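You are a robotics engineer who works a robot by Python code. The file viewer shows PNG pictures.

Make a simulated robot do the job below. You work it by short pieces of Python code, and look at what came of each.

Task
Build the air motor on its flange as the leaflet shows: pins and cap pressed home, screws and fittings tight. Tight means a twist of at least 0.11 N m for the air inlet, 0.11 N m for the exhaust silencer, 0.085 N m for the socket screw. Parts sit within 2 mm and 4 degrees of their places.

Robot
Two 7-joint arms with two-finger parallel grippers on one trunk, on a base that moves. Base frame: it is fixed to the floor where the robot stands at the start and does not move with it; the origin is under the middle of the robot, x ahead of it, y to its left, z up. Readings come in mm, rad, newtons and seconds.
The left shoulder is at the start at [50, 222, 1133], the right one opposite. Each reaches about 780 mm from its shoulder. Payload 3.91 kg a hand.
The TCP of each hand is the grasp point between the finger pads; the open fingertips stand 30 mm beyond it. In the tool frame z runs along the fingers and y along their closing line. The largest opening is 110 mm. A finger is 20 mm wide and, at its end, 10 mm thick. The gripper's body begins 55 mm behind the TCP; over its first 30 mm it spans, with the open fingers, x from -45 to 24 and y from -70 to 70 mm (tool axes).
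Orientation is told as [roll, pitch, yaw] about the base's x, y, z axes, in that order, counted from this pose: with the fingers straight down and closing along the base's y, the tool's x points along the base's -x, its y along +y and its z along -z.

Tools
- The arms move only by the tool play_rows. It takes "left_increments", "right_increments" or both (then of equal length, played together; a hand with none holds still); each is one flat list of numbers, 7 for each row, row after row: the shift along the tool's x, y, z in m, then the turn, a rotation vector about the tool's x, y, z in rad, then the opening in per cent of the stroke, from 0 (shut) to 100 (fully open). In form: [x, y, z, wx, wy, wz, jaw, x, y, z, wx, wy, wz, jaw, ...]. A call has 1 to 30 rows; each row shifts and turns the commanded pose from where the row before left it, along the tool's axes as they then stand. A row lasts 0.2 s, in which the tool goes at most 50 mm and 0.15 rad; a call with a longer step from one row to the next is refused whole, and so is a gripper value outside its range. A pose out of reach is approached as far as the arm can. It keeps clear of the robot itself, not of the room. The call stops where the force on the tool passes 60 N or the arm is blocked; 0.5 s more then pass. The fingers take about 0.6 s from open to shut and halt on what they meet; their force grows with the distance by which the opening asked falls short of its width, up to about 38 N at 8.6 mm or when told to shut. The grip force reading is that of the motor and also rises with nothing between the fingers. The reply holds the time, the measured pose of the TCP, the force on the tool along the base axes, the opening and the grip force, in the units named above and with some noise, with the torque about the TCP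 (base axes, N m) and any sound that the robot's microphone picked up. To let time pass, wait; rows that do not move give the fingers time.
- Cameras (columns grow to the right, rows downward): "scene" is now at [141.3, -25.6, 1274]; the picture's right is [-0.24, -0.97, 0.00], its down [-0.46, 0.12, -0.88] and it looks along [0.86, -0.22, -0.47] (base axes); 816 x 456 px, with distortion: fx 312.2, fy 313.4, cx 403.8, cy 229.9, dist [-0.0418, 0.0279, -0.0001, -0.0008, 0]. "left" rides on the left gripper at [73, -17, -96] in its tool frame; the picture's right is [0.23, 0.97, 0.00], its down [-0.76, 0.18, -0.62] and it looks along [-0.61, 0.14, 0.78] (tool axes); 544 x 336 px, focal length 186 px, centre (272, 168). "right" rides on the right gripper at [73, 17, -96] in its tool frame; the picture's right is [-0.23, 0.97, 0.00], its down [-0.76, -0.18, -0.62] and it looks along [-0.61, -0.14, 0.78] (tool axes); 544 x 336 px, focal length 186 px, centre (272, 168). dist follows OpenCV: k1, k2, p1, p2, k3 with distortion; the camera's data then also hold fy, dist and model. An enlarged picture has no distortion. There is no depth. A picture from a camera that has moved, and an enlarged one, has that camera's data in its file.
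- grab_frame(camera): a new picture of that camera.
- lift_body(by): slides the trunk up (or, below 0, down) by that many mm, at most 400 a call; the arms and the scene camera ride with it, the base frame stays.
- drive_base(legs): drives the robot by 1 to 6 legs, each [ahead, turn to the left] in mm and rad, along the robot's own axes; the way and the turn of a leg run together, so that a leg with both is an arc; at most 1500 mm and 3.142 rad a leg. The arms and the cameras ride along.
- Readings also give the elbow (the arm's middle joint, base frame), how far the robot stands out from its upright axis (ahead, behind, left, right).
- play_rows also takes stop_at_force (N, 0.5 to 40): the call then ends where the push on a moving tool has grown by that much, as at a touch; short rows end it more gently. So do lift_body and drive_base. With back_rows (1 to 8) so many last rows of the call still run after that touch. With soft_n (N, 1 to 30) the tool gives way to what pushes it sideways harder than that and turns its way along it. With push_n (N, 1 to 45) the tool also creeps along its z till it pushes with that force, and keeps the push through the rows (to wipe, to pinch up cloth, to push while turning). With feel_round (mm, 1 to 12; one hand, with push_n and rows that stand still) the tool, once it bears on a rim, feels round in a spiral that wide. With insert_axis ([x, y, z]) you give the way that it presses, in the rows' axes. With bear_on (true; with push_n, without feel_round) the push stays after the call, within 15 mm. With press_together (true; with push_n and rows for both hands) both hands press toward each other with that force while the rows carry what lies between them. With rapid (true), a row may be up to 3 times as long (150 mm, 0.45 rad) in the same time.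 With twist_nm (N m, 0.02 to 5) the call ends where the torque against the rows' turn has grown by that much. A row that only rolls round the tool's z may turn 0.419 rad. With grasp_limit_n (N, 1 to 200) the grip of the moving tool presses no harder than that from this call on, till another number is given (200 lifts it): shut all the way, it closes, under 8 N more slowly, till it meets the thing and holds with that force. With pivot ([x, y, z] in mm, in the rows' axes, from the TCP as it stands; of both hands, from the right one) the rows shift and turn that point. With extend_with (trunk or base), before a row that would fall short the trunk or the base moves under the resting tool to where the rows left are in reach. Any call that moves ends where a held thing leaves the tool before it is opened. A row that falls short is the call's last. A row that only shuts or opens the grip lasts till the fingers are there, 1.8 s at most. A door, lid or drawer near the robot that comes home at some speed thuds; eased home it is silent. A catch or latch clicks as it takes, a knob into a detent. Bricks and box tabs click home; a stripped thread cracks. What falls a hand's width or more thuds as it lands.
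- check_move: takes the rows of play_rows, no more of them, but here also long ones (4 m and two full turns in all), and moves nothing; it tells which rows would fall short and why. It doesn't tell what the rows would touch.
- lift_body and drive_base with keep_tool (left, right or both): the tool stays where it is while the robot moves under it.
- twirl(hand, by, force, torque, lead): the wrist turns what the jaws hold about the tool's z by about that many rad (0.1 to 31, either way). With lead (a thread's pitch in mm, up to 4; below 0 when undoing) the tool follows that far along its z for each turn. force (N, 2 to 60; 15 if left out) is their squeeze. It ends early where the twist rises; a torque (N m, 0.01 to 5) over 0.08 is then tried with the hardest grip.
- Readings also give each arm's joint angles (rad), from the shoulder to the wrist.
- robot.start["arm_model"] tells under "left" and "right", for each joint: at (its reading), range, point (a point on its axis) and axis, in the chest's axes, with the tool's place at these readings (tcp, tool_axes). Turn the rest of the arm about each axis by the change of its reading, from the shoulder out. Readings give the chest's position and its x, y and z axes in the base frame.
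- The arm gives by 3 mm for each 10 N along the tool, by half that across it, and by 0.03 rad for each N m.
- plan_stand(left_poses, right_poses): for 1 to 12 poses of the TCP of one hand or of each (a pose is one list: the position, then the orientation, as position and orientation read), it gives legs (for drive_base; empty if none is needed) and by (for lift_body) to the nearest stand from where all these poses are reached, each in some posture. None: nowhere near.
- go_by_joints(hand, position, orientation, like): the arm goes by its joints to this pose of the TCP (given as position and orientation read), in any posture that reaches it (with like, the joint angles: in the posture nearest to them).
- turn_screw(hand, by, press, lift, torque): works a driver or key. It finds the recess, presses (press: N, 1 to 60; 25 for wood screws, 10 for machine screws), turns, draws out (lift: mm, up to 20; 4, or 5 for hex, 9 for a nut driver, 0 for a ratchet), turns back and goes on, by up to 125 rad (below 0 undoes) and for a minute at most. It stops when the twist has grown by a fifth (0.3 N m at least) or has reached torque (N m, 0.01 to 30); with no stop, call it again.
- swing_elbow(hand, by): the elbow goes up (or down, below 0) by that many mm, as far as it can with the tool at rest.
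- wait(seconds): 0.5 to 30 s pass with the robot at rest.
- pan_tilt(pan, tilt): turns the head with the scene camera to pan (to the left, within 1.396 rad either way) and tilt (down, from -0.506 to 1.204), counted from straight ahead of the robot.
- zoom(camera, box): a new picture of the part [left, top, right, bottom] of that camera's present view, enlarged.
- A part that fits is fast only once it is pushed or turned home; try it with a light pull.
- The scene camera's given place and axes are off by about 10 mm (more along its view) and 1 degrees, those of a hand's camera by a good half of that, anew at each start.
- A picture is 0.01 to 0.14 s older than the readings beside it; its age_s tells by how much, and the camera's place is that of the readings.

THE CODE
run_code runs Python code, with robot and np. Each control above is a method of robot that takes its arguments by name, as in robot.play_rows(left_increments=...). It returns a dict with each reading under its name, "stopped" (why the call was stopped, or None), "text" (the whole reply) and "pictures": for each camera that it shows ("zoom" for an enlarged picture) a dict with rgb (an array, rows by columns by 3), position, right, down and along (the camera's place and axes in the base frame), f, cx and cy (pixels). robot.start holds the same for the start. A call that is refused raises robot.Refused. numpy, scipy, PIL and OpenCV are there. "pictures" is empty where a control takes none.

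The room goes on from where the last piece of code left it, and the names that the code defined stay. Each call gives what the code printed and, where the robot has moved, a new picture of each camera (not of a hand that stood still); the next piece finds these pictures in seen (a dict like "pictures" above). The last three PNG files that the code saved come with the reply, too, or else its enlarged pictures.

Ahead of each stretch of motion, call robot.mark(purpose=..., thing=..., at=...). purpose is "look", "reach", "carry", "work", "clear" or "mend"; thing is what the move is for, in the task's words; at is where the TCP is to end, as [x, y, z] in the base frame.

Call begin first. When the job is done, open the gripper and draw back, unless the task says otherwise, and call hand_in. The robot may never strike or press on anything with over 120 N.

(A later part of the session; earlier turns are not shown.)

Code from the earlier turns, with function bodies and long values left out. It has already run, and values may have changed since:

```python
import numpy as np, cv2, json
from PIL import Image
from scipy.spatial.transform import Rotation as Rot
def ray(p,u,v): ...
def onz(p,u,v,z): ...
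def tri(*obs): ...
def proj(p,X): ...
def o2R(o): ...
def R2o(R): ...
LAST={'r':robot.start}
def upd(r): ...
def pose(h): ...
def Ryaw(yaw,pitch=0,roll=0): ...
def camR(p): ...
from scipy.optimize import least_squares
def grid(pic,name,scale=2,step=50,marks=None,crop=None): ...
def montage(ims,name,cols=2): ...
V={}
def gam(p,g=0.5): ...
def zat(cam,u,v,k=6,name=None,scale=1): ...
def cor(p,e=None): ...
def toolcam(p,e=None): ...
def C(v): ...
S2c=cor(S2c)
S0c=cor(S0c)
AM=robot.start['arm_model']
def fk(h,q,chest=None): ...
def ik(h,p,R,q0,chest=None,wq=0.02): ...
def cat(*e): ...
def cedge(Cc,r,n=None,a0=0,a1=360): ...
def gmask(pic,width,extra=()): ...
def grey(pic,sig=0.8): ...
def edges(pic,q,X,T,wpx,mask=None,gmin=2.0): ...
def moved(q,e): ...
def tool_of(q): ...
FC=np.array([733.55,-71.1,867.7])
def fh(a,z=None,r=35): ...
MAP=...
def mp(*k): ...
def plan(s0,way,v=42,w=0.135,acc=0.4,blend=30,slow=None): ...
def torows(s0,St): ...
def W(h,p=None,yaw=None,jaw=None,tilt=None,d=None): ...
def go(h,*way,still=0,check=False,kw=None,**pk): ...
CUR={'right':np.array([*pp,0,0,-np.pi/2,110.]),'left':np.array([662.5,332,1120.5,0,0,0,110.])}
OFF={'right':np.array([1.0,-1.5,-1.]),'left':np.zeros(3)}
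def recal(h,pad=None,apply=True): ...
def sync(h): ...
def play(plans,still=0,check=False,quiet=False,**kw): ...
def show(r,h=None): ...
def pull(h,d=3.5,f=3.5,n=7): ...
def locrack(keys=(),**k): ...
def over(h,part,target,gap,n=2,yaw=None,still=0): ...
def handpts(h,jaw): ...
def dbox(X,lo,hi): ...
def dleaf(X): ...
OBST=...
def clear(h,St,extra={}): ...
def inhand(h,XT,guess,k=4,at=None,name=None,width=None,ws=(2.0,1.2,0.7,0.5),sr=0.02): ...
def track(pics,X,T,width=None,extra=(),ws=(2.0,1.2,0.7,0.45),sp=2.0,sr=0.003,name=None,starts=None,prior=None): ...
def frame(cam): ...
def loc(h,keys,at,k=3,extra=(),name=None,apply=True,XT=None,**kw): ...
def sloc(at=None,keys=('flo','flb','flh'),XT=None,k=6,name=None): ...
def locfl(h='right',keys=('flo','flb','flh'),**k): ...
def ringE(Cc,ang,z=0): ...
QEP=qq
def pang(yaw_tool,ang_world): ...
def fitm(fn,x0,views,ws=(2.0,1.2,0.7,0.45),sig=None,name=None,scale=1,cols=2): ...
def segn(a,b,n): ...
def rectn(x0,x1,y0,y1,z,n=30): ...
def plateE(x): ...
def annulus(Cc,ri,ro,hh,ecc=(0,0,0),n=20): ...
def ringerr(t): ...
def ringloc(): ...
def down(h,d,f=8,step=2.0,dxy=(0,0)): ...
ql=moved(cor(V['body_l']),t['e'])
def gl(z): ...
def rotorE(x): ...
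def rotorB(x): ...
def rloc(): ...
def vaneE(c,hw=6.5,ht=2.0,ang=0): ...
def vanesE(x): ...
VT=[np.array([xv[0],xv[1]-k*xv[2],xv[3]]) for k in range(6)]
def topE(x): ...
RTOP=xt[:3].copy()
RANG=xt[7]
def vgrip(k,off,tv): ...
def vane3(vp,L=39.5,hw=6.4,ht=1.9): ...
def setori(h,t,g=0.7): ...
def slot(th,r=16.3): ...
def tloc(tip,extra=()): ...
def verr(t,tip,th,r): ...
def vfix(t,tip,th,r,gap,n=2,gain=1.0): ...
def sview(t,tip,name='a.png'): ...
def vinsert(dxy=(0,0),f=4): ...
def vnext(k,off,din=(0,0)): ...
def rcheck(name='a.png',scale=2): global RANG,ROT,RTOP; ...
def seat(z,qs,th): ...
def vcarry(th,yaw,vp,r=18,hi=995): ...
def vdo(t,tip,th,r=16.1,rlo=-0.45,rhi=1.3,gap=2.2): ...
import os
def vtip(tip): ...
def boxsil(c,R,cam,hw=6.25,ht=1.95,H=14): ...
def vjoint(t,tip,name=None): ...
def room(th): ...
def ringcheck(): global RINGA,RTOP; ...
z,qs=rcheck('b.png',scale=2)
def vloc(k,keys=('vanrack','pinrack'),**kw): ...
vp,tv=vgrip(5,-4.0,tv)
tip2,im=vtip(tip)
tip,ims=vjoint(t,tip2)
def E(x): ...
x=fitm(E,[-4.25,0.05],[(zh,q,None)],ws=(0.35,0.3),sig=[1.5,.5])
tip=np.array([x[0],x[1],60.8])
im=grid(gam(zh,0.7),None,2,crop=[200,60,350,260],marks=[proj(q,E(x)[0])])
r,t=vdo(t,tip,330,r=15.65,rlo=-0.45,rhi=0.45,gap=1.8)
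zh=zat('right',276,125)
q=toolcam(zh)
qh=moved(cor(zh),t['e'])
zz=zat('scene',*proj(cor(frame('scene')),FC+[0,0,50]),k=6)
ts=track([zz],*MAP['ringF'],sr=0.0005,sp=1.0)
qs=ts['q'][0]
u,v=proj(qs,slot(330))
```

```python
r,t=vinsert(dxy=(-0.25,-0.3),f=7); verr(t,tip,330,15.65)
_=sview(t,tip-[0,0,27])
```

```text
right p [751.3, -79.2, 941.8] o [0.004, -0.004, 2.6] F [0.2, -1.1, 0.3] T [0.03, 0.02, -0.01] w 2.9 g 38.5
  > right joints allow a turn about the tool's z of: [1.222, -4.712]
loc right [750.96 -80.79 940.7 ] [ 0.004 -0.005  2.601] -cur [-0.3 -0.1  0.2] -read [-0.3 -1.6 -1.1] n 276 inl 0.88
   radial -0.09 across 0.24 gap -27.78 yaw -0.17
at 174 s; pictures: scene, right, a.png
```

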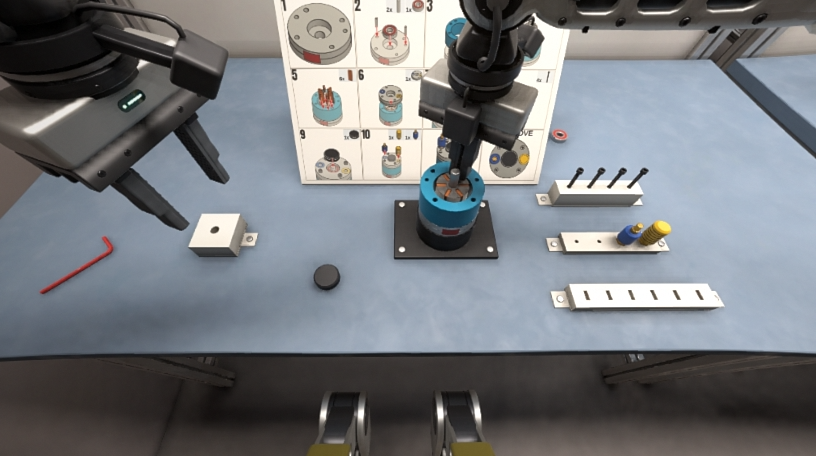

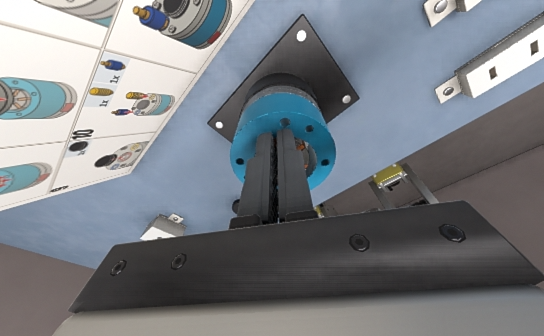

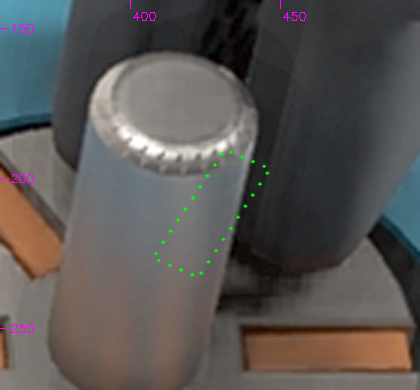

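```python
def plateEdges(Cc,ang,rport=35,rcol=7.9,rph=4.0,rh=3.4,ro=42.7):
    """ang: direction of the blue port in degrees"""
    a=lambda d,r: np.array(Cc)+[r*np.cos(np.radians(ang+d)),r*np.sin(np.radians(ang+d)),0]
    return cat(cedge(Cc,ro,90),cedge(Cc,16.5,45),*[cedge(a(d,35),rh,12) for d in (45,135,225,315)],*[cedge(a(d,rport),rcol,24) for d in (0,180)],*[cedge(a(d,rport),rph,14) for d in (0,180)])
for zz in (815,817,819):
    b=onz(QEP,176,80,zz); y=onz(QEP,310.5,270,zz); h=[onz(QEP,u,v,zz) for u,v in ((213,65),(172.5,139),(320,218),(274,279))]
    print(zz,np.mean(h,0).round(1),'ports',np.linalg.norm(b-y).round(1),'holes',np.linalg.norm(h[0]-h[3]).round(1),np.linalg.norm(h[1]-h[2]).round(1),'blue dir',np.degrees(np.arctan2(*(b-y)[[1,0]])).round(1))
EP=np.array([1150,-97,817.])
from scipy.optimize import minimize
def leafd(X):
    u=np.array([0.523,0,0.852]); n=np.array([-0.852,0,0.523]); D=X-[828,0,797]
    L=np.stack([D@u,X[:,1],D@n],1); box=lambda X,lo,hi: np.linalg.norm(np.maximum(0,np.maximum(np.array(lo)-X,X-np.array(hi))),axis=1)
    d1=box(L,[0,-251,-6],[315,174,0]); d2=np.maximum(box(X,[828,-165,797],[1012,88,1040]),L[:,2]); d3=box(X,[828,-251,790],[1024,174,801])
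    return np.minimum.reduce([d1,d2,d3]),np.minimum.reduce([box(X,*b) for b in OBST.values()]+[box(X,[690,-115,797],[777,-27,934]),X[:,2]-797,1238-X[:,0]])
def armd(h,q,ch,jaw=110):
    P_,R_,pts=fk(h,q,ch); out=[]
    for a,b,r in ((pts[1],pts[3],58),(pts[3],pts[5],48),(pts[5],P_-R_[:,2]*120,42)):
        d1,d2=leafd(np.linspace(a,b,14)); out.append(min(d1.min(),d2.min())-r)
    H=handpts(h,jaw); H=H[H[:,2]>-105]; d1,d2=leafd(H@R_.T+P_); out+=[d1.min(),d2.min()]
    return np.array(out)
def Rt(az,tilt): return Rot.from_euler('yz',[-tilt,az]).as_matrix()@Ryaw(np.pi)
def chest(bx,by,psi,z): return {'chest position':[bx,by,z],'chest axes':Rot.from_euler('z',psi).as_matrix().T.tolist()}
def gpose(az,tilt,beyond=6):
    R=Rt(az,tilt); tipc=np.array([EP[0]+beyond*np.cos(az),EP[1]+beyond*np.sin(az),797.3+4+10*np.sin(tilt)]); return tipc-30*R[:,2],R
lo,hi=np.array(AM['right']['range']).T
def best(psi,bx,z,by=None):
    res=[]
    for by0,az0 in ((-150,0.9),(-280,0.7)):
        x0=np.array([by0 if by is None else by,az0,1.05,1.5,0.8,-1.6,0.6,-1.5,0.8,0.0])
        def cost(x):
            ch=chest(bx,x[0] if by is None else by,psi,z); q=x[3:]; P_,R_,_=fk('right',q,ch); p,R=gpose(x[1],x[2]); d=armd('right',q,ch)
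            return np.concatenate([(P_-p)*2,Rot.from_matrix(R_@R.T).as_rotvec()*300,np.maximum(0,45-d[:4])*0.3,[max(0,3.5-d[4])*2,max(0,0.35-q[3])*40]])
        s=least_squares(cost,x0,bounds=([-500,0,0.3,*(lo+.08)],[200,1.7,1.2,*(hi-.08)]),x_scale=[100,1,1]+[1]*7,max_nfev=60)
        res.append((s.cost,s.x))
    x=min(res,key=lambda a:a[0])[1]; ch=chest(bx,x[0] if by is None else by,psi,z); P_,R_,pts=fk('right',x[3:],ch)
    print('psi',round(np.degrees(psi)),'bx',bx,'z',z,'by',round(x[0]),'az',round(np.degrees(x[1])),'tilt',round(np.degrees(x[2])),'miss',np.linalg.norm(P_-gpose(x[1],x[2])[0]).round(1),'d',armd('right',x[3:],ch).round(),'q',x[3:].round(2),'sh',pts[1].round())
    return x
for psi,bx,z in ((0,440,1133),(0,470,1133),(0,440,1030),(0.5,380,1133),(0.5,380,1030),(0.8,350,1133),(0.8,350,1030),(1.05,340,1133),(1.05,340,1030),(1.57,345,1133)): best(psi,bx,z)
```

```text
815 [1152.4 -100.7  815. ] ports 65.6 holes 72.0 72.4 blue dir -124.3
817 [1150.1  -97.2  817. ] ports 65.1 holes 71.4 71.8 blue dir -124.3
819 [1147.7  -93.7  819. ] ports 64.6 holes 70.8 71.2 blue dir -124.3
psi 0 bx 440 z 1133 by 19 az 46 tilt 47 miss 1.0 d [111. -40.  11.  12.   5.] q [ 1.24  0.23 -1.45  0.44 -1.07  0.7  -0.98] sh [ 490. -203. 1133.]
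psi 0 bx 470 z 1133 by -122 az 58 tilt 65 miss 1.5 d [71. -1. 35. 22.  5.] q [ 1.1   0.06 -1.29  0.43 -0.72  0.61 -1.52] sh [ 520. -344. 1133.]
psi 0 bx 440 z 1030 by -123 az 58 tilt 65 miss 1.1 d [35.  5. 35. 22.  5.] q [ 1.36  0.09 -1.62  0.48 -0.48  0.62 -1.33] sh [ 490. -345. 1030.]
psi 29 bx 380 z 1133 by -188 az 60 tilt 64 miss 1.0 d [80.  8. 38. 26.  5.] q [ 1.08  0.52 -1.27  0.47 -0.54  0.58 -1.52] sh [ 530. -359. 1133.]
psi 29 bx 380 z 1030 by -222 az 68 tilt 62 miss 0.3 d [44. 34. 42. 35.  5.] q [ 1.35  0.56 -1.54  0.57 -0.56  0.68 -1.27] sh [ 530. -393. 1030.]
psi 46 bx 350 z 1133 by -251 az 64 tilt 62 miss 0.7 d [81. 19. 41. 30.  5.] q [ 0.96  0.78 -1.06  0.53 -0.63  0.6  -1.46] sh [ 544. -370. 1133.]
psi 46 bx 350 z 1030 by -274 az 73 tilt 61 miss 0.1 d [45. 42. 44. 42.  4.] q [ 1.27  0.85 -1.38  0.56 -0.61  0.79 -1.31] sh [ 544. -393. 1030.]
psi 60 bx 340 z 1133 by -326 az 66 tilt 62 miss 0.5 d [94. 29. 43. 34.  5.] q [ 0.85  0.98 -1.04  0.55 -0.46  0.57 -1.5 ] sh [ 558. -394. 1133.]
psi 60 bx 340 z 1030 by -358 az 72 tilt 56 miss 0.0 d [61. 45. 53. 45.  4.] q [ 1.26  1.05 -1.39  0.63 -0.72  0.72 -1.12] sh [ 558. -426. 1030.]
psi 90 bx 345 z 1133 by -355 az 1 tilt 18 miss 0.6 d [ 78. -43.  32.  59.   5.] q [ 1.26  1.43 -1.88  0.6  -1.29  0.95  0.73] sh [ 567. -305. 1133.]
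at 174 s; pictures: none, as the robot has not moved
```

```python
c=CUR['right']; s0=W('right',jaw=11)
robot.mark(purpose='clear',thing='last vane',at=[600,-380,1070])
St=np.concatenate([[s0,s0],plan(s0,[W('right',[c[0],c[1],1000],yaw=c[5],jaw=13),W('right',[600,-380,1070],yaw=np.radians(-200),jaw=100)],blend=[25],v=40)])
play({'right':St},check=True); r=play({'right':St})
ringcheck(); z,qs=rcheck('b.png',scale=2)
for th in (30,90,150,210,270,330): seat(z,qs,th)
V['body_r2']=zat('right',200,170,k=1.8)
montage([np.array(Image.open('b.png')),grid(gam(V['body_r2'],0.6),None,1.6)],'a.png'); os.remove('b.png')
```

```text
15 rows: every row is in reach
right p [600.6, -381.0, 1070.5] o [-0.003, 0.002, 2.793] F [-0.6, 0.3, 0.7] T [0.01, -0.01, -0.02] w 99.8 g 0.1
  > right joints allow a turn about the tool's z of: [1.92, -3.84]
fit [733.03 -70.51   0.03] n 316 inl 0.95
ring - flange [-0.519  0.593 40.207]
fit [733.63 -70.94  29.46] n 173 inl 0.84
fit [15.64 -0.93  0.    6.17  2.07] n 28 inl 0.89
fit [15.19 -0.84  0.01  6.08  1.96] n 28 inl 0.93
fit [15.04 -0.84  0.04  6.1   1.79] n 28 inl 1.0
fit [15.2  -0.94 -0.02  6.07  2.08] n 28 inl 0.93
fit [15.   -0.91 -0.    6.38  1.89] n 28 inl 1.0
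fit [15.64 -0.93 -0.    6.18  1.72] n 12 inl 0.75
at 178 s; pictures: scene, right, a.png
```

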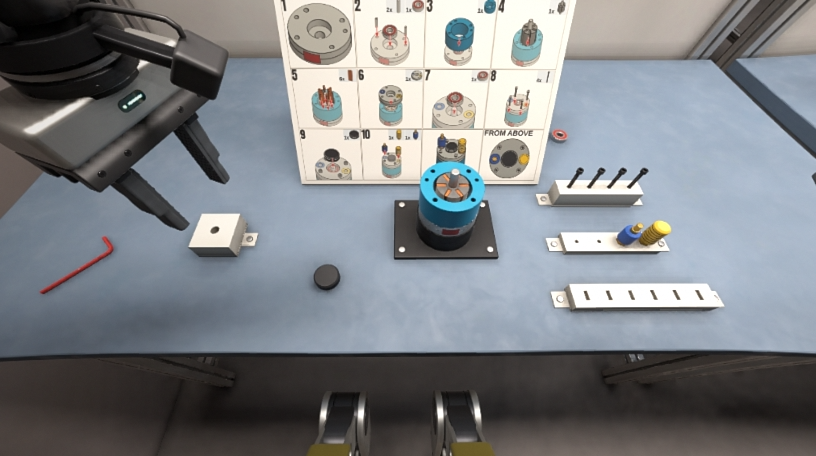

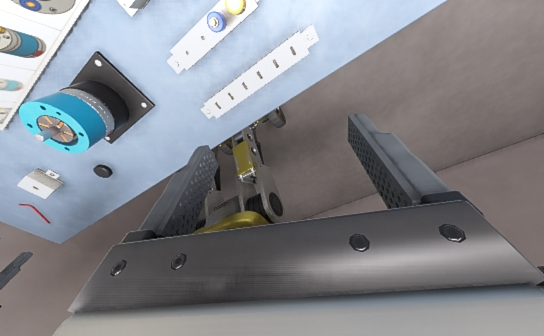

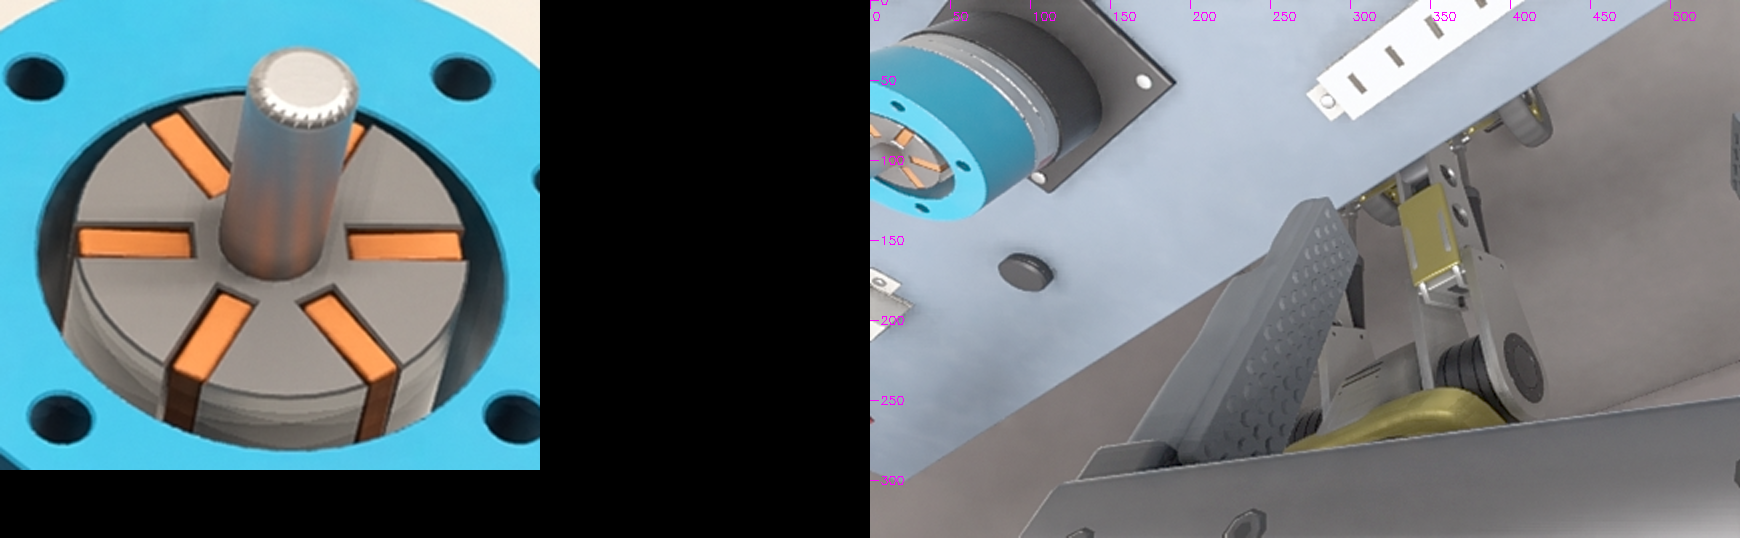

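```python
qr2=cor(V['body_r2']); B0=np.array([339,0.5,0])
def symtri(uvL,uvR):
    o1,d1=ray(ql,*uvL); o2,d2=ray(qr2,*uvR); o2=o2*[1,-1,1]; d2=d2*[1,-1,1]
    A=sum(np.eye(3)-np.outer(d,d) for d in (d1,d2)); b=sum((np.eye(3)-np.outer(d,d))@o for o,d in ((o1,d1),(o2,d2))); X=np.linalg.solve(A,b)
    return (X-B0).round(),np.linalg.norm(np.cross(X-o1,d1)).round(1)
print('waist corner',symtri((577/1.6,497/1.6),(372,246)))
print('thigh top outer',symtri((428/1.6,362/1.6),(366,164)))
for n,uv in (('hip motor',(406,229)),('hip plate front',(380,215)),('hip plate rear',(420,255))):
    o,d=ray(qr2,*uv); print(n,[(o+d*(y-o[1])/d[1]-B0).round().tolist() for y in (-140,-165)])
# front edge of the waist: where the two cameras' planes through it meet
def plane(q,a,b): o,d1=ray(q,*a); _,d2=ray(q,*b); n=np.cross(d1,d2); return n,n@o
n1,c1=plane(ql,(640/1.6,440/1.6),(860/1.6,298/1.6)); n2,c2=plane(qr2,(275,274),(345,247))
print('waist front edge x,z',np.linalg.solve([[n1[0],n1[2]],[n2[0],n2[2]]],[c1,c2])-[339,0])
for xx in (960,1000,1040,1080):
    print(xx,robot.plan_stand(right_poses=[[xx,-222,900,0,0,3.14]],left_poses=[[xx,222,900,0,0,3.14]])['text'].replace('\n',' '))
```

```text
waist corner (array([-15., 135., 824.]), np.float64(3.6))
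thigh top outer (array([ 40., 147., 687.]), np.float64(0.7))
hip motor [[-107.0, -140.0, 730.0], [-69.0, -166.0, 769.0]]
hip plate front [[-23.0, -140.0, 758.0], [8.0, -166.0, 794.0]]
hip plate rear [[-159.0, -140.0, 760.0], [-116.0, -166.0, 796.0]]
waist front edge x,z [  0.055 818.568]
960 legs: [[75.0, 0.0]] by: 0.0
1000 legs: [[75.0, 0.0]] by: 0.0
1040 legs: [[1125.0, 0.0]] by: 0.0
1080 legs: [[1125.0, 0.0]] by: 0.0
at 178 s; pictures: scene
```

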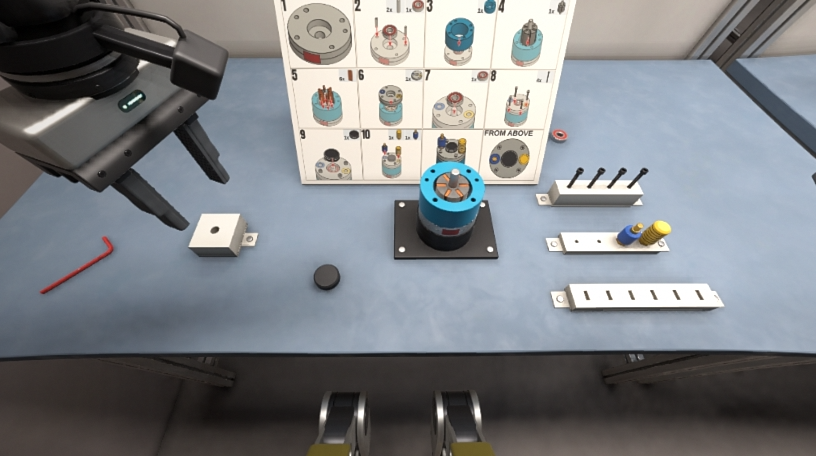

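```python
q=cor(frame('right')); print('floor edge',[onz(q,*uv,0).round().tolist() for uv in ((470,165),(540,143),(330,207))])
q=cor(frame('left')); print('floor edge',[onz(q,*uv,0).round().tolist() for uv in ((345,133),(430,122),(520,110))])
EP=np.array([1147,-92.5,819.5])
for psi,bx,z in ((0.52,405,1133),(0.61,400,1133),(0.61,400,1075),(0.7,385,1133),(0.7,385,1075),(0.61,390,1050)): xb=best(psi,bx,z)
```

```text
floor edge [[-920.0, -1198.0, 0.0], [-946.0, -1605.0, 0.0], [-821.0, -90.0, 0.0]]
floor edge [[233.0, 750.0, 0.0], [-297.0, 739.0, 0.0], [-816.0, 725.0, 0.0]]
psi 30 bx 405 z 1133 by -220 az 67 tilt 62 miss 0.5 d [82. 27. 42. 32.  5.] q [ 1.06  0.54 -1.23  0.59 -0.71  0.59 -1.41] sh [ 559. -388. 1133.]
psi 35 bx 400 z 1133 by -240 az 70 tilt 62 miss 0.3 d [87. 33. 43. 35.  5.] q [ 1.05  0.62 -1.22  0.59 -0.67  0.63 -1.45] sh [ 568. -394. 1133.]
psi 35 bx 400 z 1075 by -230 az 76 tilt 60 miss 0.0 d [61. 45. 47. 45.  4.] q [ 1.14  0.69 -1.17  0.65 -0.85  0.81 -1.31] sh [ 568. -383. 1075.]
psi 40 bx 385 z 1133 by -256 az 69 tilt 62 miss 0.4 d [88. 32. 43. 35.  5.] q [ 1.03  0.69 -1.2   0.59 -0.63  0.61 -1.45] sh [ 566. -394. 1133.]
psi 40 bx 385 z 1075 by -257 az 76 tilt 60 miss 0.0 d [62. 45. 45. 45.  4.] q [ 1.14  0.72 -1.16  0.58 -0.78  0.82 -1.37] sh [ 566. -395. 1075.]
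psi 35 bx 390 z 1050 by -241 az 76 tilt 60 miss 0.0 d [50. 45. 45. 44.  4.] q [ 1.23  0.65 -1.28  0.57 -0.76  0.83 -1.33] sh [ 558. -394. 1050.]
at 178 s; pictures: none, as the robot has not moved
```

```python
robot.mark(purpose='reach',thing='end plate behind the leaflet',at=[1137,-112,824])
r=upd(robot.drive_base(legs=[[-50,1.571],[-277,0],[0,-0.96]])); show(r); print(r['robot x, y, heading'],r['chest position'])
```

```text
left p [441.2, 41.2, 1011.0] o [0.002, 0.001, 1.824] F [1.0, -0.1, 0.0] T [-0.01, -0.03, -0.01] w 50.0 g 0.1
right p [739.0, -459.7, 1071.0] o [-0.005, 0.002, -2.868] F [0.0, -0.4, -0.3] T [-0.04, 0.04, -0.01] w 99.8 g 0.1
[302.7, -304.3, 0.624] [303.3, -302.0, 1131.8]
at 186 s; pictures: scene, right, left
```

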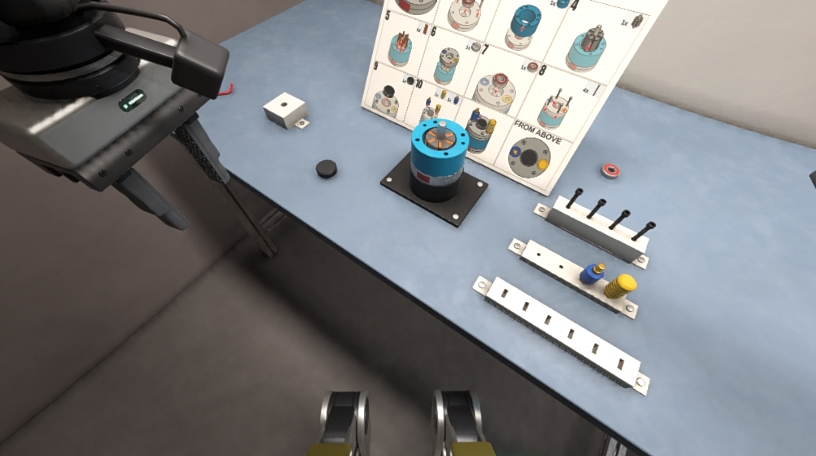

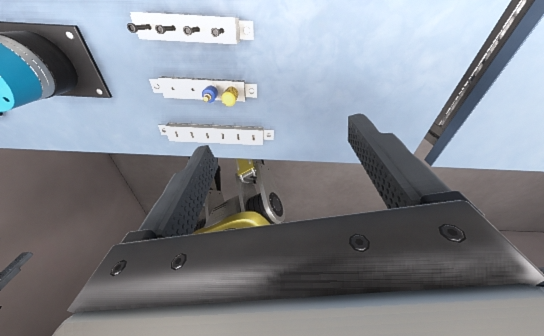

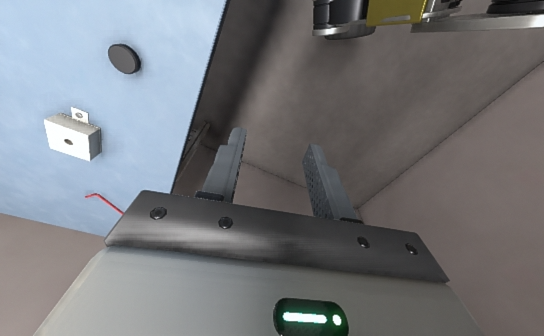

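```python
r=upd(robot.drive_base(legs=[[117,0]])); show(r); print(r['robot x, y, heading'],r['chest position'],r['t'],r['right_joint angles'])
for h in ('left','right'): sync(h); print(CUR[h])
tr=loc('right',('vanrack','pinrack','scrrack'),[[613,-340,815],[703,-330,809],[794,-330,833]],k=[3.5,3.5,3])
qs=sloc(FC+[0,0,0],XT=cat(MAP['riv'],MAP['ringF']),k=4)
```

```text
left p [503.9, 86.0, 1011.3] o [0.002, 0.001, 1.822] F [0.2, 0.3, 0.8] T [-0.02, 0.01, 0.01] w 50.0 g 0.0
right p [800.3, -415.3, 1070.6] o [-0.005, 0.002, -2.87] F [0.0, 0.4, 0.3] T [0.0, 0.02, 0.04] w 99.8 g 0.0
  > stops so far: 1
  > stopped in leg 1: the robot was blocked (the scanner: something stands in the base's way); the commanded pose is now the measured one
[367.0, -260.0, 0.627] [367.4, -257.7, 1131.0] 191.0 [1.965, 1.658, -1.422, 2.231, -1.244, 2.009, 0.993]
[ 505.1     84.8   1010.       0.002    0.001    1.822   50.   ]
[ 801.3   -416.9   1069.6     -0.005    0.002   -2.87   100.   ]
loc right [ 803.29 -418.34 1068.45] [-0.004 -0.004 -2.87 ] -cur [ 2.  -1.4 -1.2] -read [ 3.  -3.  -2.2] n 866 inl 0.68
scene [-1.45 -0.47 -0.72] n 364 inl 0.88
at 191 s; pictures: scene, right, left, 587_zoom.png, 588_zoom.png, 590_zoom.png
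```

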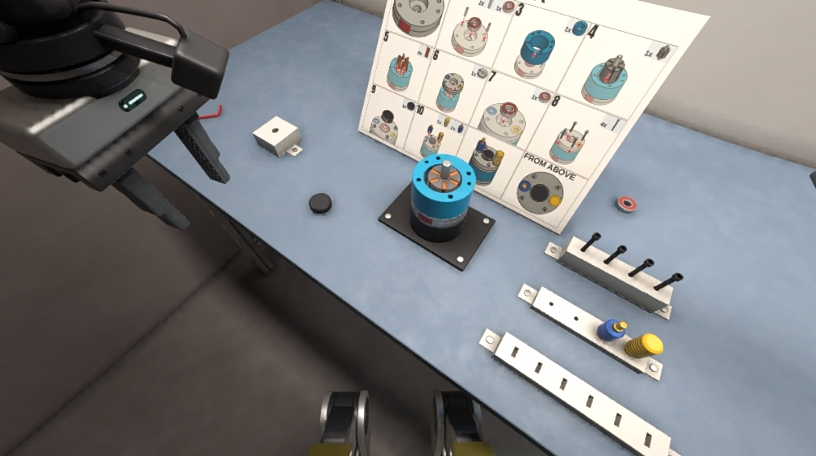

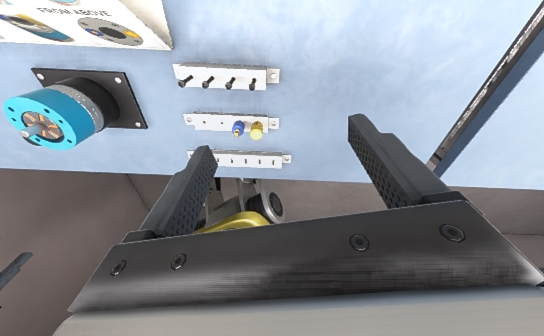

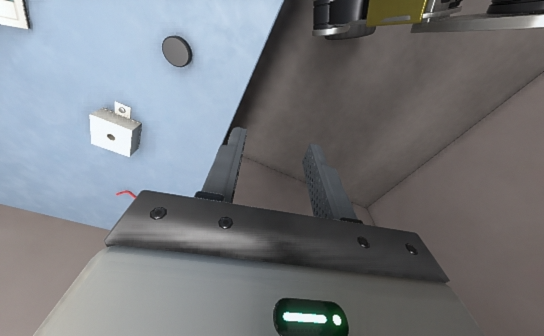

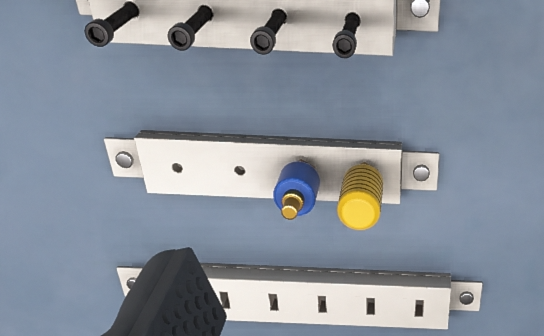

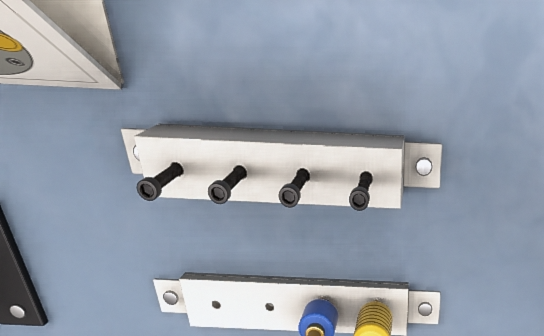

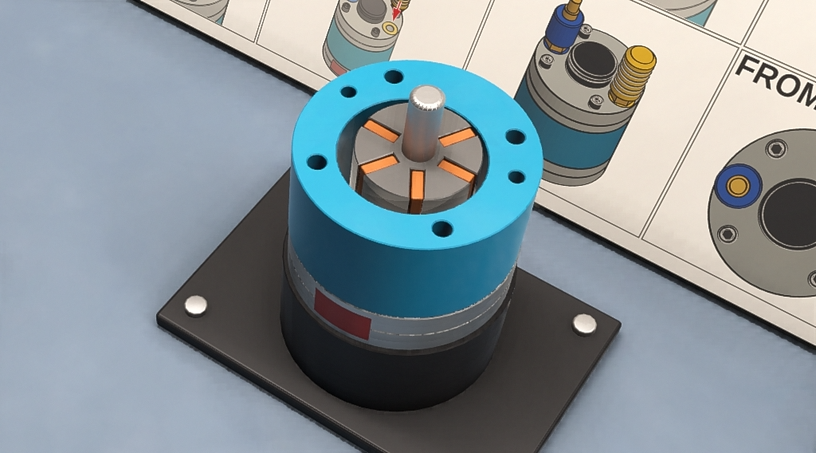

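```python
q=cor(frame('scene')); qs2=sloc(FC,XT=cat(MAP['riv'],MAP['ringF']),k=4,name='b.png'); fs=frame('scene'); q=moved(cor(fs),np.concatenate([qs2['position']-cor(fs)['position'],[0,0,0]]))
print('leaf top right',tri((S0c,404,149),(q,710,16)),'bottom right',tri((S2c,538,185),(q,561,233)))
for z_ in (1131,1080,1030,980):
    best(0.627,367.4,z_,by=-258)
Image.new('RGB',(8,8)).save('b.png')
```

```text
scene [-1.46 -0.47 -0.72] n 364 inl 0.89
leaf top right (array([ 959.899, -244.598, 1067.847]), [0.44, 0.44]) bottom right (array([ 823.76 , -247.007,  807.153]), [1.34, 1.34])
psi 36 bx 367.4 z 1131 by -258 az 61 tilt 64 miss 1.1 d [76. 12. 37. 23.  5.] q [ 1.07  0.51 -1.15  0.42 -0.64  0.54 -1.48] sh [ 538. -409. 1131.]
psi 36 bx 367.4 z 1080 by -258 az 66 tilt 62 miss 0.5 d [58. 28. 41. 31.  5.] q [ 1.18  0.6  -1.29  0.53 -0.7   0.62 -1.31] sh [ 538. -409. 1080.]
psi 36 bx 367.4 z 1030 by -258 az 70 tilt 62 miss 0.3 d [44. 37. 43. 36.  4.] q [ 1.33  0.63 -1.48  0.54 -0.6   0.72 -1.28] sh [ 538. -409. 1030.]
psi 36 bx 367.4 z 980 by -258 az 72 tilt 61 miss 0.2 d [43. 40. 43. 39.  4.] q [ 1.58  0.64 -2.01  0.58 -0.12  0.74 -1.35] sh [ 538. -409.  980.]
at 191 s; pictures: b.png
```

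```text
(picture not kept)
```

```python
def leafL(X):
    u=np.array([0.445,0,0.896]); n=np.array([-0.896,0,0.445]); D=X-[826,0,797]; return np.stack([D@u,X[:,1],D@n],1)
def leafd(X):
    L=leafL(X); box=lambda X,lo,hi: np.linalg.norm(np.maximum(0,np.maximum(np.array(lo)-X,X-np.array(hi))),axis=1)
    d1=box(L,[0,-251,-8],[306,174,0]); d2=np.maximum(box(X,[828,-165,797],[1012,88,1050]),L[:,2]); d3=box(X,[828,-251,790],[1024,174,801])
    return np.minimum.reduce([d1,d2,d3]),np.minimum.reduce([box(X,*b) for b in OBST.values()]+[box(X,[690,-115,797],[777,-27,934]),box(X,[936,-339,797],[970,-305,808]),X[:,2]-797,1238-X[:,0]])
def dleaf(X): return leafd(X)[0].min()
OBST.pop('rotor'); OBST.pop('vanes')
for z_ in (1131,1090,1060): xb=best(0.627,367.4,z_,by=-258)
```

```text
psi 36 bx 367.4 z 1131 by -258 az 60 tilt 64 miss 1.2 d [76. 21. 37. 21.  5.] q [ 1.06  0.53 -1.2   0.47 -0.61  0.49 -1.45] sh [ 538. -409. 1131.]
psi 36 bx 367.4 z 1090 by -258 az 64 tilt 62 miss 0.7 d [63. 33. 41. 29.  4.] q [ 1.16  0.6  -1.3   0.55 -0.71  0.57 -1.29] sh [ 538. -409. 1090.]
psi 36 bx 367.4 z 1060 by -258 az 68 tilt 61 miss 0.2 d [49. 38. 44. 35.  4.] q [ 1.22  0.6  -1.27  0.52 -0.79  0.7  -1.25] sh [ 538. -409. 1060.]
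at 191 s; pictures: none, as the robot has not moved
```

```python
robot.mark(purpose='reach',thing='end plate behind the leaflet',at=[1139,-111,825])
r=upd(robot.lift_body(by=-70)); show(r); print(r['chest position'],r['robot x, y, heading'],r['right_joint angles'],r['right_elbow'])
OFF['right']=np.array([2.2,-2.4,-1.6])
for h in ('left','right'): sync(h)
AZ=np.radians(68); TI=np.radians(61); gp,gR=gpose(AZ,TI); print(gp,R2o(gR))
def TW(p,az,ti,jaw): return np.array([*p,0,ti,az-np.pi,jaw])
def simarm(St,h='right',verbose=True):
    q=np.array(LAST['r'][h+'_joint angles']); out=[]
    for s in St:
        q,e=ik(h,s[:3]-OFF[h],o2R(s[3:6]),q,wq=0.05); d=armd(h,q,None,s[6]); out.append(d)
        if verbose: print(s[:3].round(),round(e,2),d.round(),q.round(2))
    return np.array(out)
pre=gp-55*np.array([np.cos(AZ),np.sin(AZ),0])*0.9+[0,0,48]
St=plan(CUR['right'],[TW([1010,-400,950],np.radians(40),0.8,110),TW([1085,-275,900],np.radians(62),TI,110)],blend=[80],v=36)
St2=plan(St[-1],[TW(pre,AZ,TI,110),TW(gp,AZ,TI,110)],v=30)
_=simarm(np.concatenate([St[2::2],St[-1:],St2]))
play({'right':np.concatenate([St,St2])},check=True)
```

```text
left p [505.1, 86.4, 939.2] o [0.001, 0.001, 1.822] F [0.3, -0.2, 0.0] T [0.04, 0.02, -0.03] w 50.0 g 0.1
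right p [799.7, -416.3, 1000.6] o [-0.005, 0.004, -2.87] F [-0.8, -0.7, -0.2] T [0.0, 0.01, 0.0] w 99.8 g 0.1
  > stops so far: 1
[367.4, -259.0, 1063.5] [367.0, -260.0, 0.627] [1.984, 1.66, -1.445, 2.231, -1.248, 2.009, 0.993] [705.4, -658.8, 1063.1]
[1139.418 -111.265  824.59 ] [-0.     1.065 -1.955]
[ 857. -414.  986.] 0.0 [189. 202. 174. 111.  87.] [ 1.95  1.7  -1.49  2.2  -1.48  1.81  0.74]
[ 920. -408.  971.] 0.0 [189. 192. 158.  89. 113.] [ 1.92  1.75 -1.58  2.13 -1.66  1.48  0.48]
[ 982. -395.  955.] 0.0 [189. 184. 149.  83. 119.] [ 1.88  1.75 -1.7   1.99 -1.7   1.08  0.24]
[1035. -356.  933.] 0.0 [186. 164. 131.  81. 103.] [ 1.8   1.63 -1.82  1.78 -1.52  0.67 -0.08]
[1071. -299.  910.] 0.0 [176. 138. 113.  73.  90.] [ 1.58  1.42 -1.75  1.54 -1.03  0.46 -0.63]
[1085. -275.  900.] 0.0 [168. 132. 114.  57.  81.] [ 1.44  1.32 -1.64  1.41 -0.78  0.47 -0.92]
[1085. -275.  900.] 0.0 [168. 132. 114.  57.  81.] [ 1.44  1.32 -1.64  1.41 -0.78  0.47 -0.92]
[1087. -269.  899.] 0.0 [166. 129. 111.  53.  80.] [ 1.44  1.3  -1.64  1.39 -0.77  0.47 -0.93]
[1092. -253.  895.] 0.0 [162. 118. 106.  44.  76.] [ 1.43  1.25 -1.63  1.35 -0.76  0.47 -0.94]
[1100. -226.  889.] 0.0 [155. 104. 101.  32.  68.] [ 1.41  1.16 -1.62  1.26 -0.74  0.48 -0.97]
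[1108. -199.  882.] 0.0 [143.  91.  95.  28.  60.] [ 1.39  1.06 -1.6   1.16 -0.72  0.5  -1.01]
[1117. -171.  875.] 0.0 [123.  78.  76.  25.  51.] [ 1.37  0.95 -1.57  1.03 -0.7   0.53 -1.05]
[1125. -146.  860.] 0.0 [100.  65.  63.  25.  42.] [ 1.33  0.84 -1.53  0.89 -0.67  0.56 -1.12]
[1133. -127.  841.] 0.0 [77. 52. 56. 33. 22.] [ 1.29  0.72 -1.49  0.72 -0.64  0.6  -1.2 ]
[1138. -115.  829.] 0.0 [63. 40. 50. 34. 10.] [ 1.27  0.63 -1.46  0.58 -0.62  0.63 -1.26]
[1139. -111.  825.] 0.0 [60. 35. 45. 33.  6.] [ 1.27  0.6  -1.45  0.53 -0.61  0.65 -1.29]
22 rows: every row is in reach
at 192 s; pictures: scene, right, left
```

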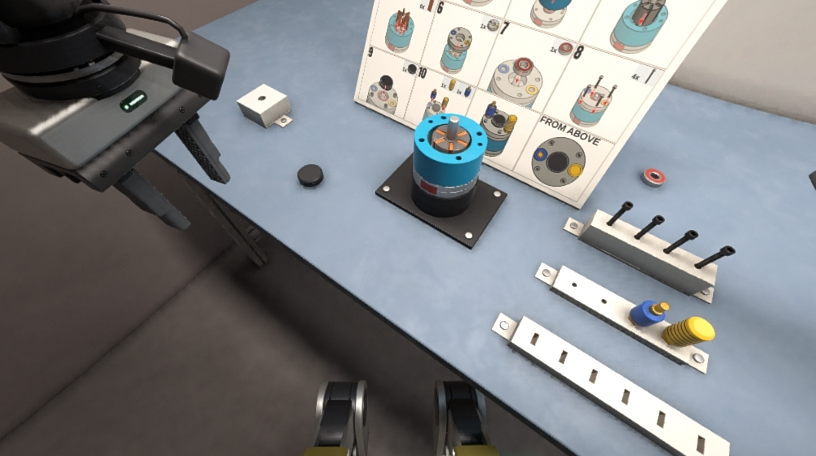

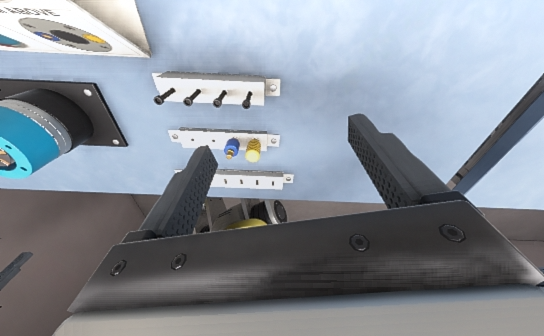

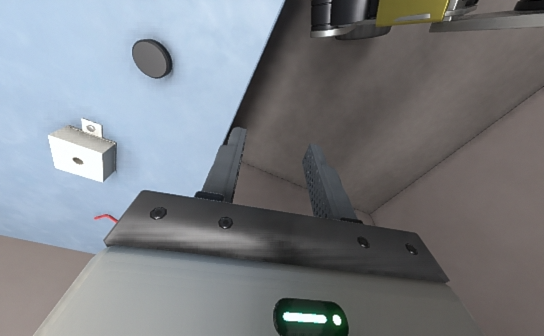

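```python
St=plan(CUR['right'],[TW([1020,-400,950],np.radians(42),0.82,110),TW([1103,-245,895],np.radians(66),TI,110)],blend=[90],v=36)
print(simarm(St,verbose=False).min(0))
r=play({'right':St}); print(r['right_joint angles'],r['right_elbow'],r['chest position'],armd('right',r['right_joint angles'],None))
```

```text
[156.798 122.559 109.753  47.115  65.176]
right p [1100.2, -242.1, 894.4] o [0.0, 1.058, -1.996] F [0.2, -0.2, 0.1] T [0.0, 0.01, -0.03] w 109.7 g 0.0
  > right joints allow a turn about the tool's z of: [4.538, -2.094]
  > stops so far: 1
[1.499, 1.182, -1.717, 1.23, -0.627, 0.538, -1.072] [800.0, -549.1, 1046.5] [366.8, -258.1, 1057.8] [154.684 121.134 113.158  46.361  64.686]
at 196 s; pictures: scene, right
```

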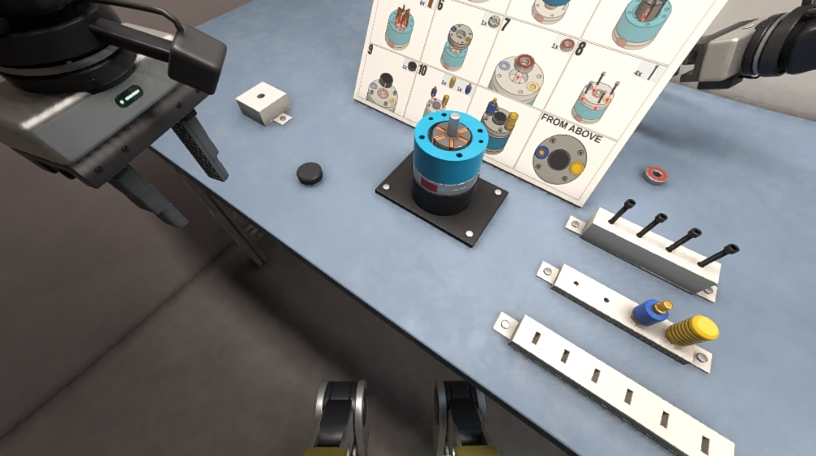

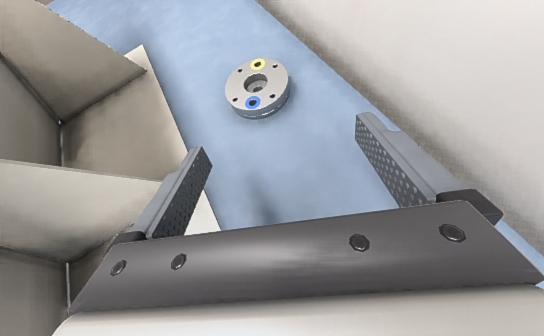

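```python
fr=frame('right'); z=zat('right',257,88,k=5); q=cor(z); tc=toolcam(q); p,R=pose('right')
e1=np.concatenate([0.6*(p+R@tc['position']-q['position'])+OFF['right'],0.5*Rot.from_matrix(R@camR(tc)@camR(q).T).as_rotvec()]); q=moved(q,e1); qf=moved(cor(fr),e1)
X=onz(qf,256,82,819.5); print(X,[onz(qf,*uv,799).round().tolist() for uv in ((141,45),(146,70),(219,230),(163,181),(250,0),(400,145))])
xe=fitm(lambda x: plateEdges(x[:3],x[3],x[4],x[5],x[6]),[X[0],X[1],819.5,-124.3,32,7.9,4.2],[(z,q,None)],ws=(3,2,1.2,0.7,0.45),sig=[5,5,5,5,1,1,1])
xe2=fitm(lambda x: plateEdges(x[:3],x[3],xe[4],xe[5],xe[6]),[1147,-92.5,819.5,-124.3],[(V['l_ep'],QEP,None)],ws=(2,1.2,0.7,0.45))
grid(z,'a.png',2,crop=[90,0,460,336],marks=[proj(q,plateEdges(xe[:3],*xe[3:])[0]),(proj(q,cedge(xe[:3]-[0,0,20],43,40,150,330)[0]),(255,0,0))])
```

```text
[1144.533  -94.183  819.5  ] [[1015.0, 179.0, 799.0], [1006.0, 98.0, 799.0], [1016.0, -230.0, 799.0], [973.0, -133.0, 799.0], [1237.0, 113.0, 799.0], [1228.0, -258.0, 799.0]]
fit [1143.28  -94.89  819.65 -124.51   31.93    4.84    4.8 ] n 259 inl 0.65
fit [1145.27  -89.87  821.19 -124.13] n 259 inl 0.49
at 196 s; pictures: a.png
```

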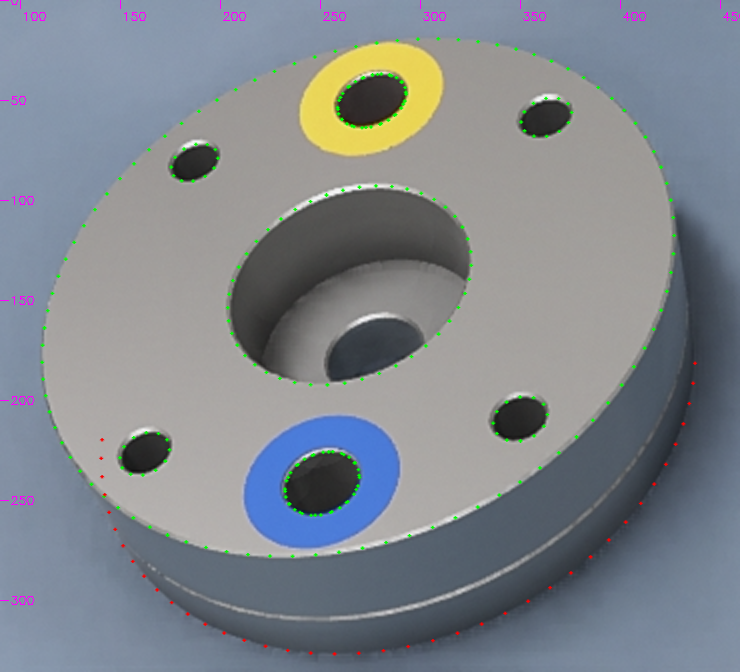

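```python
xe=fitm(lambda x: plateEdges(x[:3],x[3],x[4],x[5],x[6],x[7],x[8]),[*xe[:4],32,9.5,4.8,3.5,42.8],[(z,q,None)],ws=(1.2,0.7,0.45),sig=[5,5,5,5,1,1,1,.5,.1])
PD=list(xe[4:]); EP=xe[:3].copy(); EPA=xe[3]; MAP['ep']=plateEdges(EP,EPA,*PD)
AZ=np.radians(67); gp,gR=gpose(AZ,TI,beyond=7); print(gp)
sync('right'); CUR['right'][3:6]=[0,1.058,-1.996]
pre=gp-28*np.array([np.cos(AZ),np.sin(AZ),0])+[0,0,30]
St=plan(CUR['right'],[TW(pre,AZ,TI,110)],v=24); print(simarm(St,verbose=False).min(0))
r=play({'right':St}); print(r['right_joint angles'],r['right_elbow'],armd('right',r['right_joint angles'],None))
t=loc('right',('ep',),[EP],k=[2.6],name='a.png')
```

```text
fit [1143.42  -94.28  819.14 -124.54   31.99   10.1     4.82    3.32   42.88] n 259 inl 0.68
[1135.907 -111.99   824.59 ]
[100.173  57.967  54.705  22.203  35.9  ]
right p [1123.6, -134.7, 855.1] o [0.003, 1.064, -1.963] F [-0.2, 0.2, 0.4] T [0.01, 0.0, -0.03] w 109.7 g 0.0
  > right joints allow a turn about the tool's z of: [4.712, -2.094]
  > stops so far: 1
[1.381, 0.812, -1.632, 0.869, -0.579, 0.531, -1.148] [833.4, -447.9, 1015.7] [97.237 57.926 55.57  25.905 36.271]
loc right [1125.61 -138.75  855.17] [ 0.004  1.063 -1.963] -cur [ 0.6 -1.   0.6] -read [ 2.  -4.   0.1] n 259 inl 0.81
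at 198 s; pictures: scene, right, a.png
```

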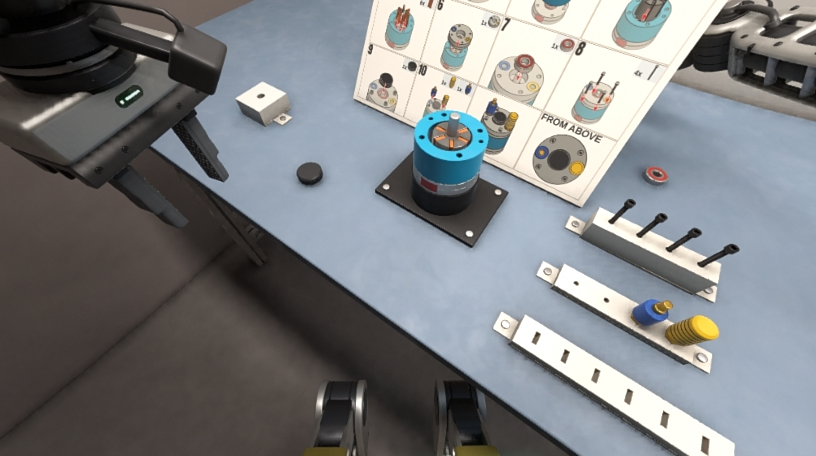

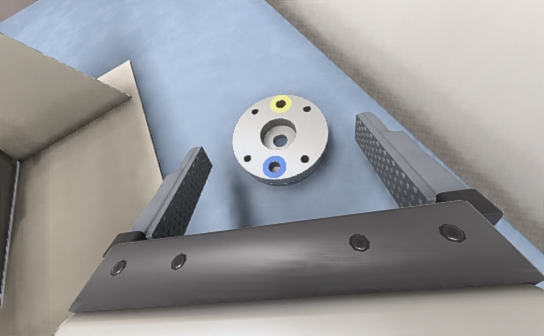

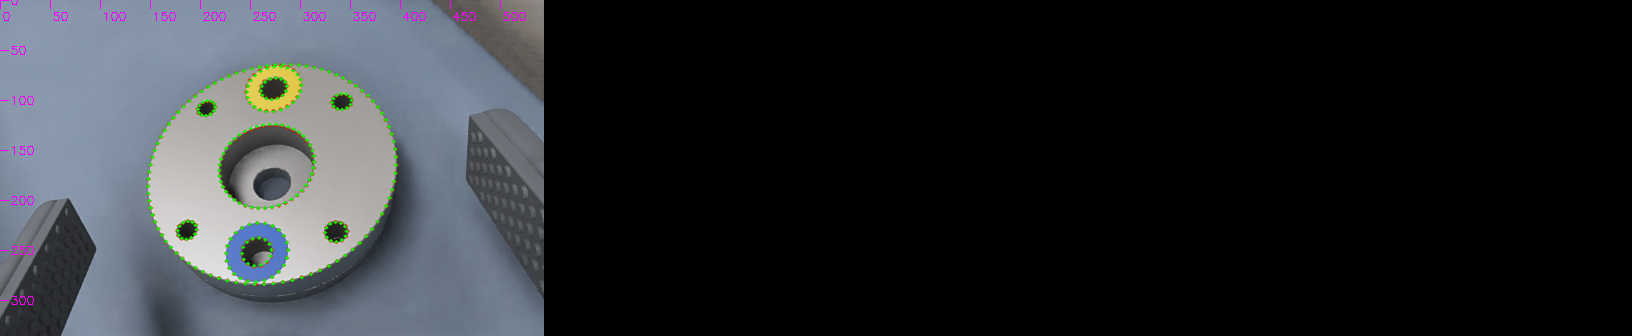

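```python
St=plan(CUR['right'],[TW(gp+[0,0,0.5],AZ,TI,104)],v=8,acc=0.6)
r=play({'right':St},stop_at_force=6); print(armd('right',r['right_joint angles'],None,104))
t=loc('right',('ep',),[EP],k=[2.2]); d=t['R'].T@(EP-t['p']); print('plate top centre in tool',d)
assert not r['stopped'] and abs(d[1])<3.5
s1=CUR['right'].copy(); s1[:3]+=t['R'][:,1]*d[1]; s1[6]=92; s2=s1.copy(); s2[6]=0
r=play({'right':np.array([s1,s2,s2])})
t=loc('right',('ep',),[EP],k=[2.2]); EPT=t['R'].T@(EP-t['p']); EPR=t['R'].copy(); print(EPT,t['p'],t['o'])
grid(t['pics'][0],'a.png',1,step=0)
```

```text
right p [1132.3, -107.5, 826.7] o [-0.003, 1.068, -1.968] F [-0.2, 0.2, 0.6] T [0.0, 0.0, -0.02] w 104.1 g 0.1
  > right joints allow a turn about the tool's z of: [4.712, -1.745]
  > stops so far: 1
[63.424 36.569 45.186 28.915  5.87 ]
loc right [1134.77 -111.16  825.58] [-0.001  1.066 -1.967] -cur [-1.1  0.8  0.5] -read [ 2.5 -3.7 -1.1] n 258 inl 0.76
plate top centre in tool [ 3.511  1.505 19.667]
right p [1133.2, -108.2, 826.8] o [-0.004, 1.068, -1.965] F [1.5, 0.9, 0.8] T [-0.08, -0.05, 0.03] w 85.3 g 38.3
  > right joints allow a turn about the tool's z of: [4.712, -1.745]
  > stops so far: 1
loc right [1136.27 -111.62  825.7 ] [-0.002  1.066 -1.966] -cur [0.1 0.1 0.1] -read [ 3.1 -3.4 -1.1] n 240 inl 0.72
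[ 3.322 -0.023 19.593] [1136.269 -111.621  825.698] [-0.002  1.066 -1.966]
at 201 s; pictures: scene, right, a.png
```

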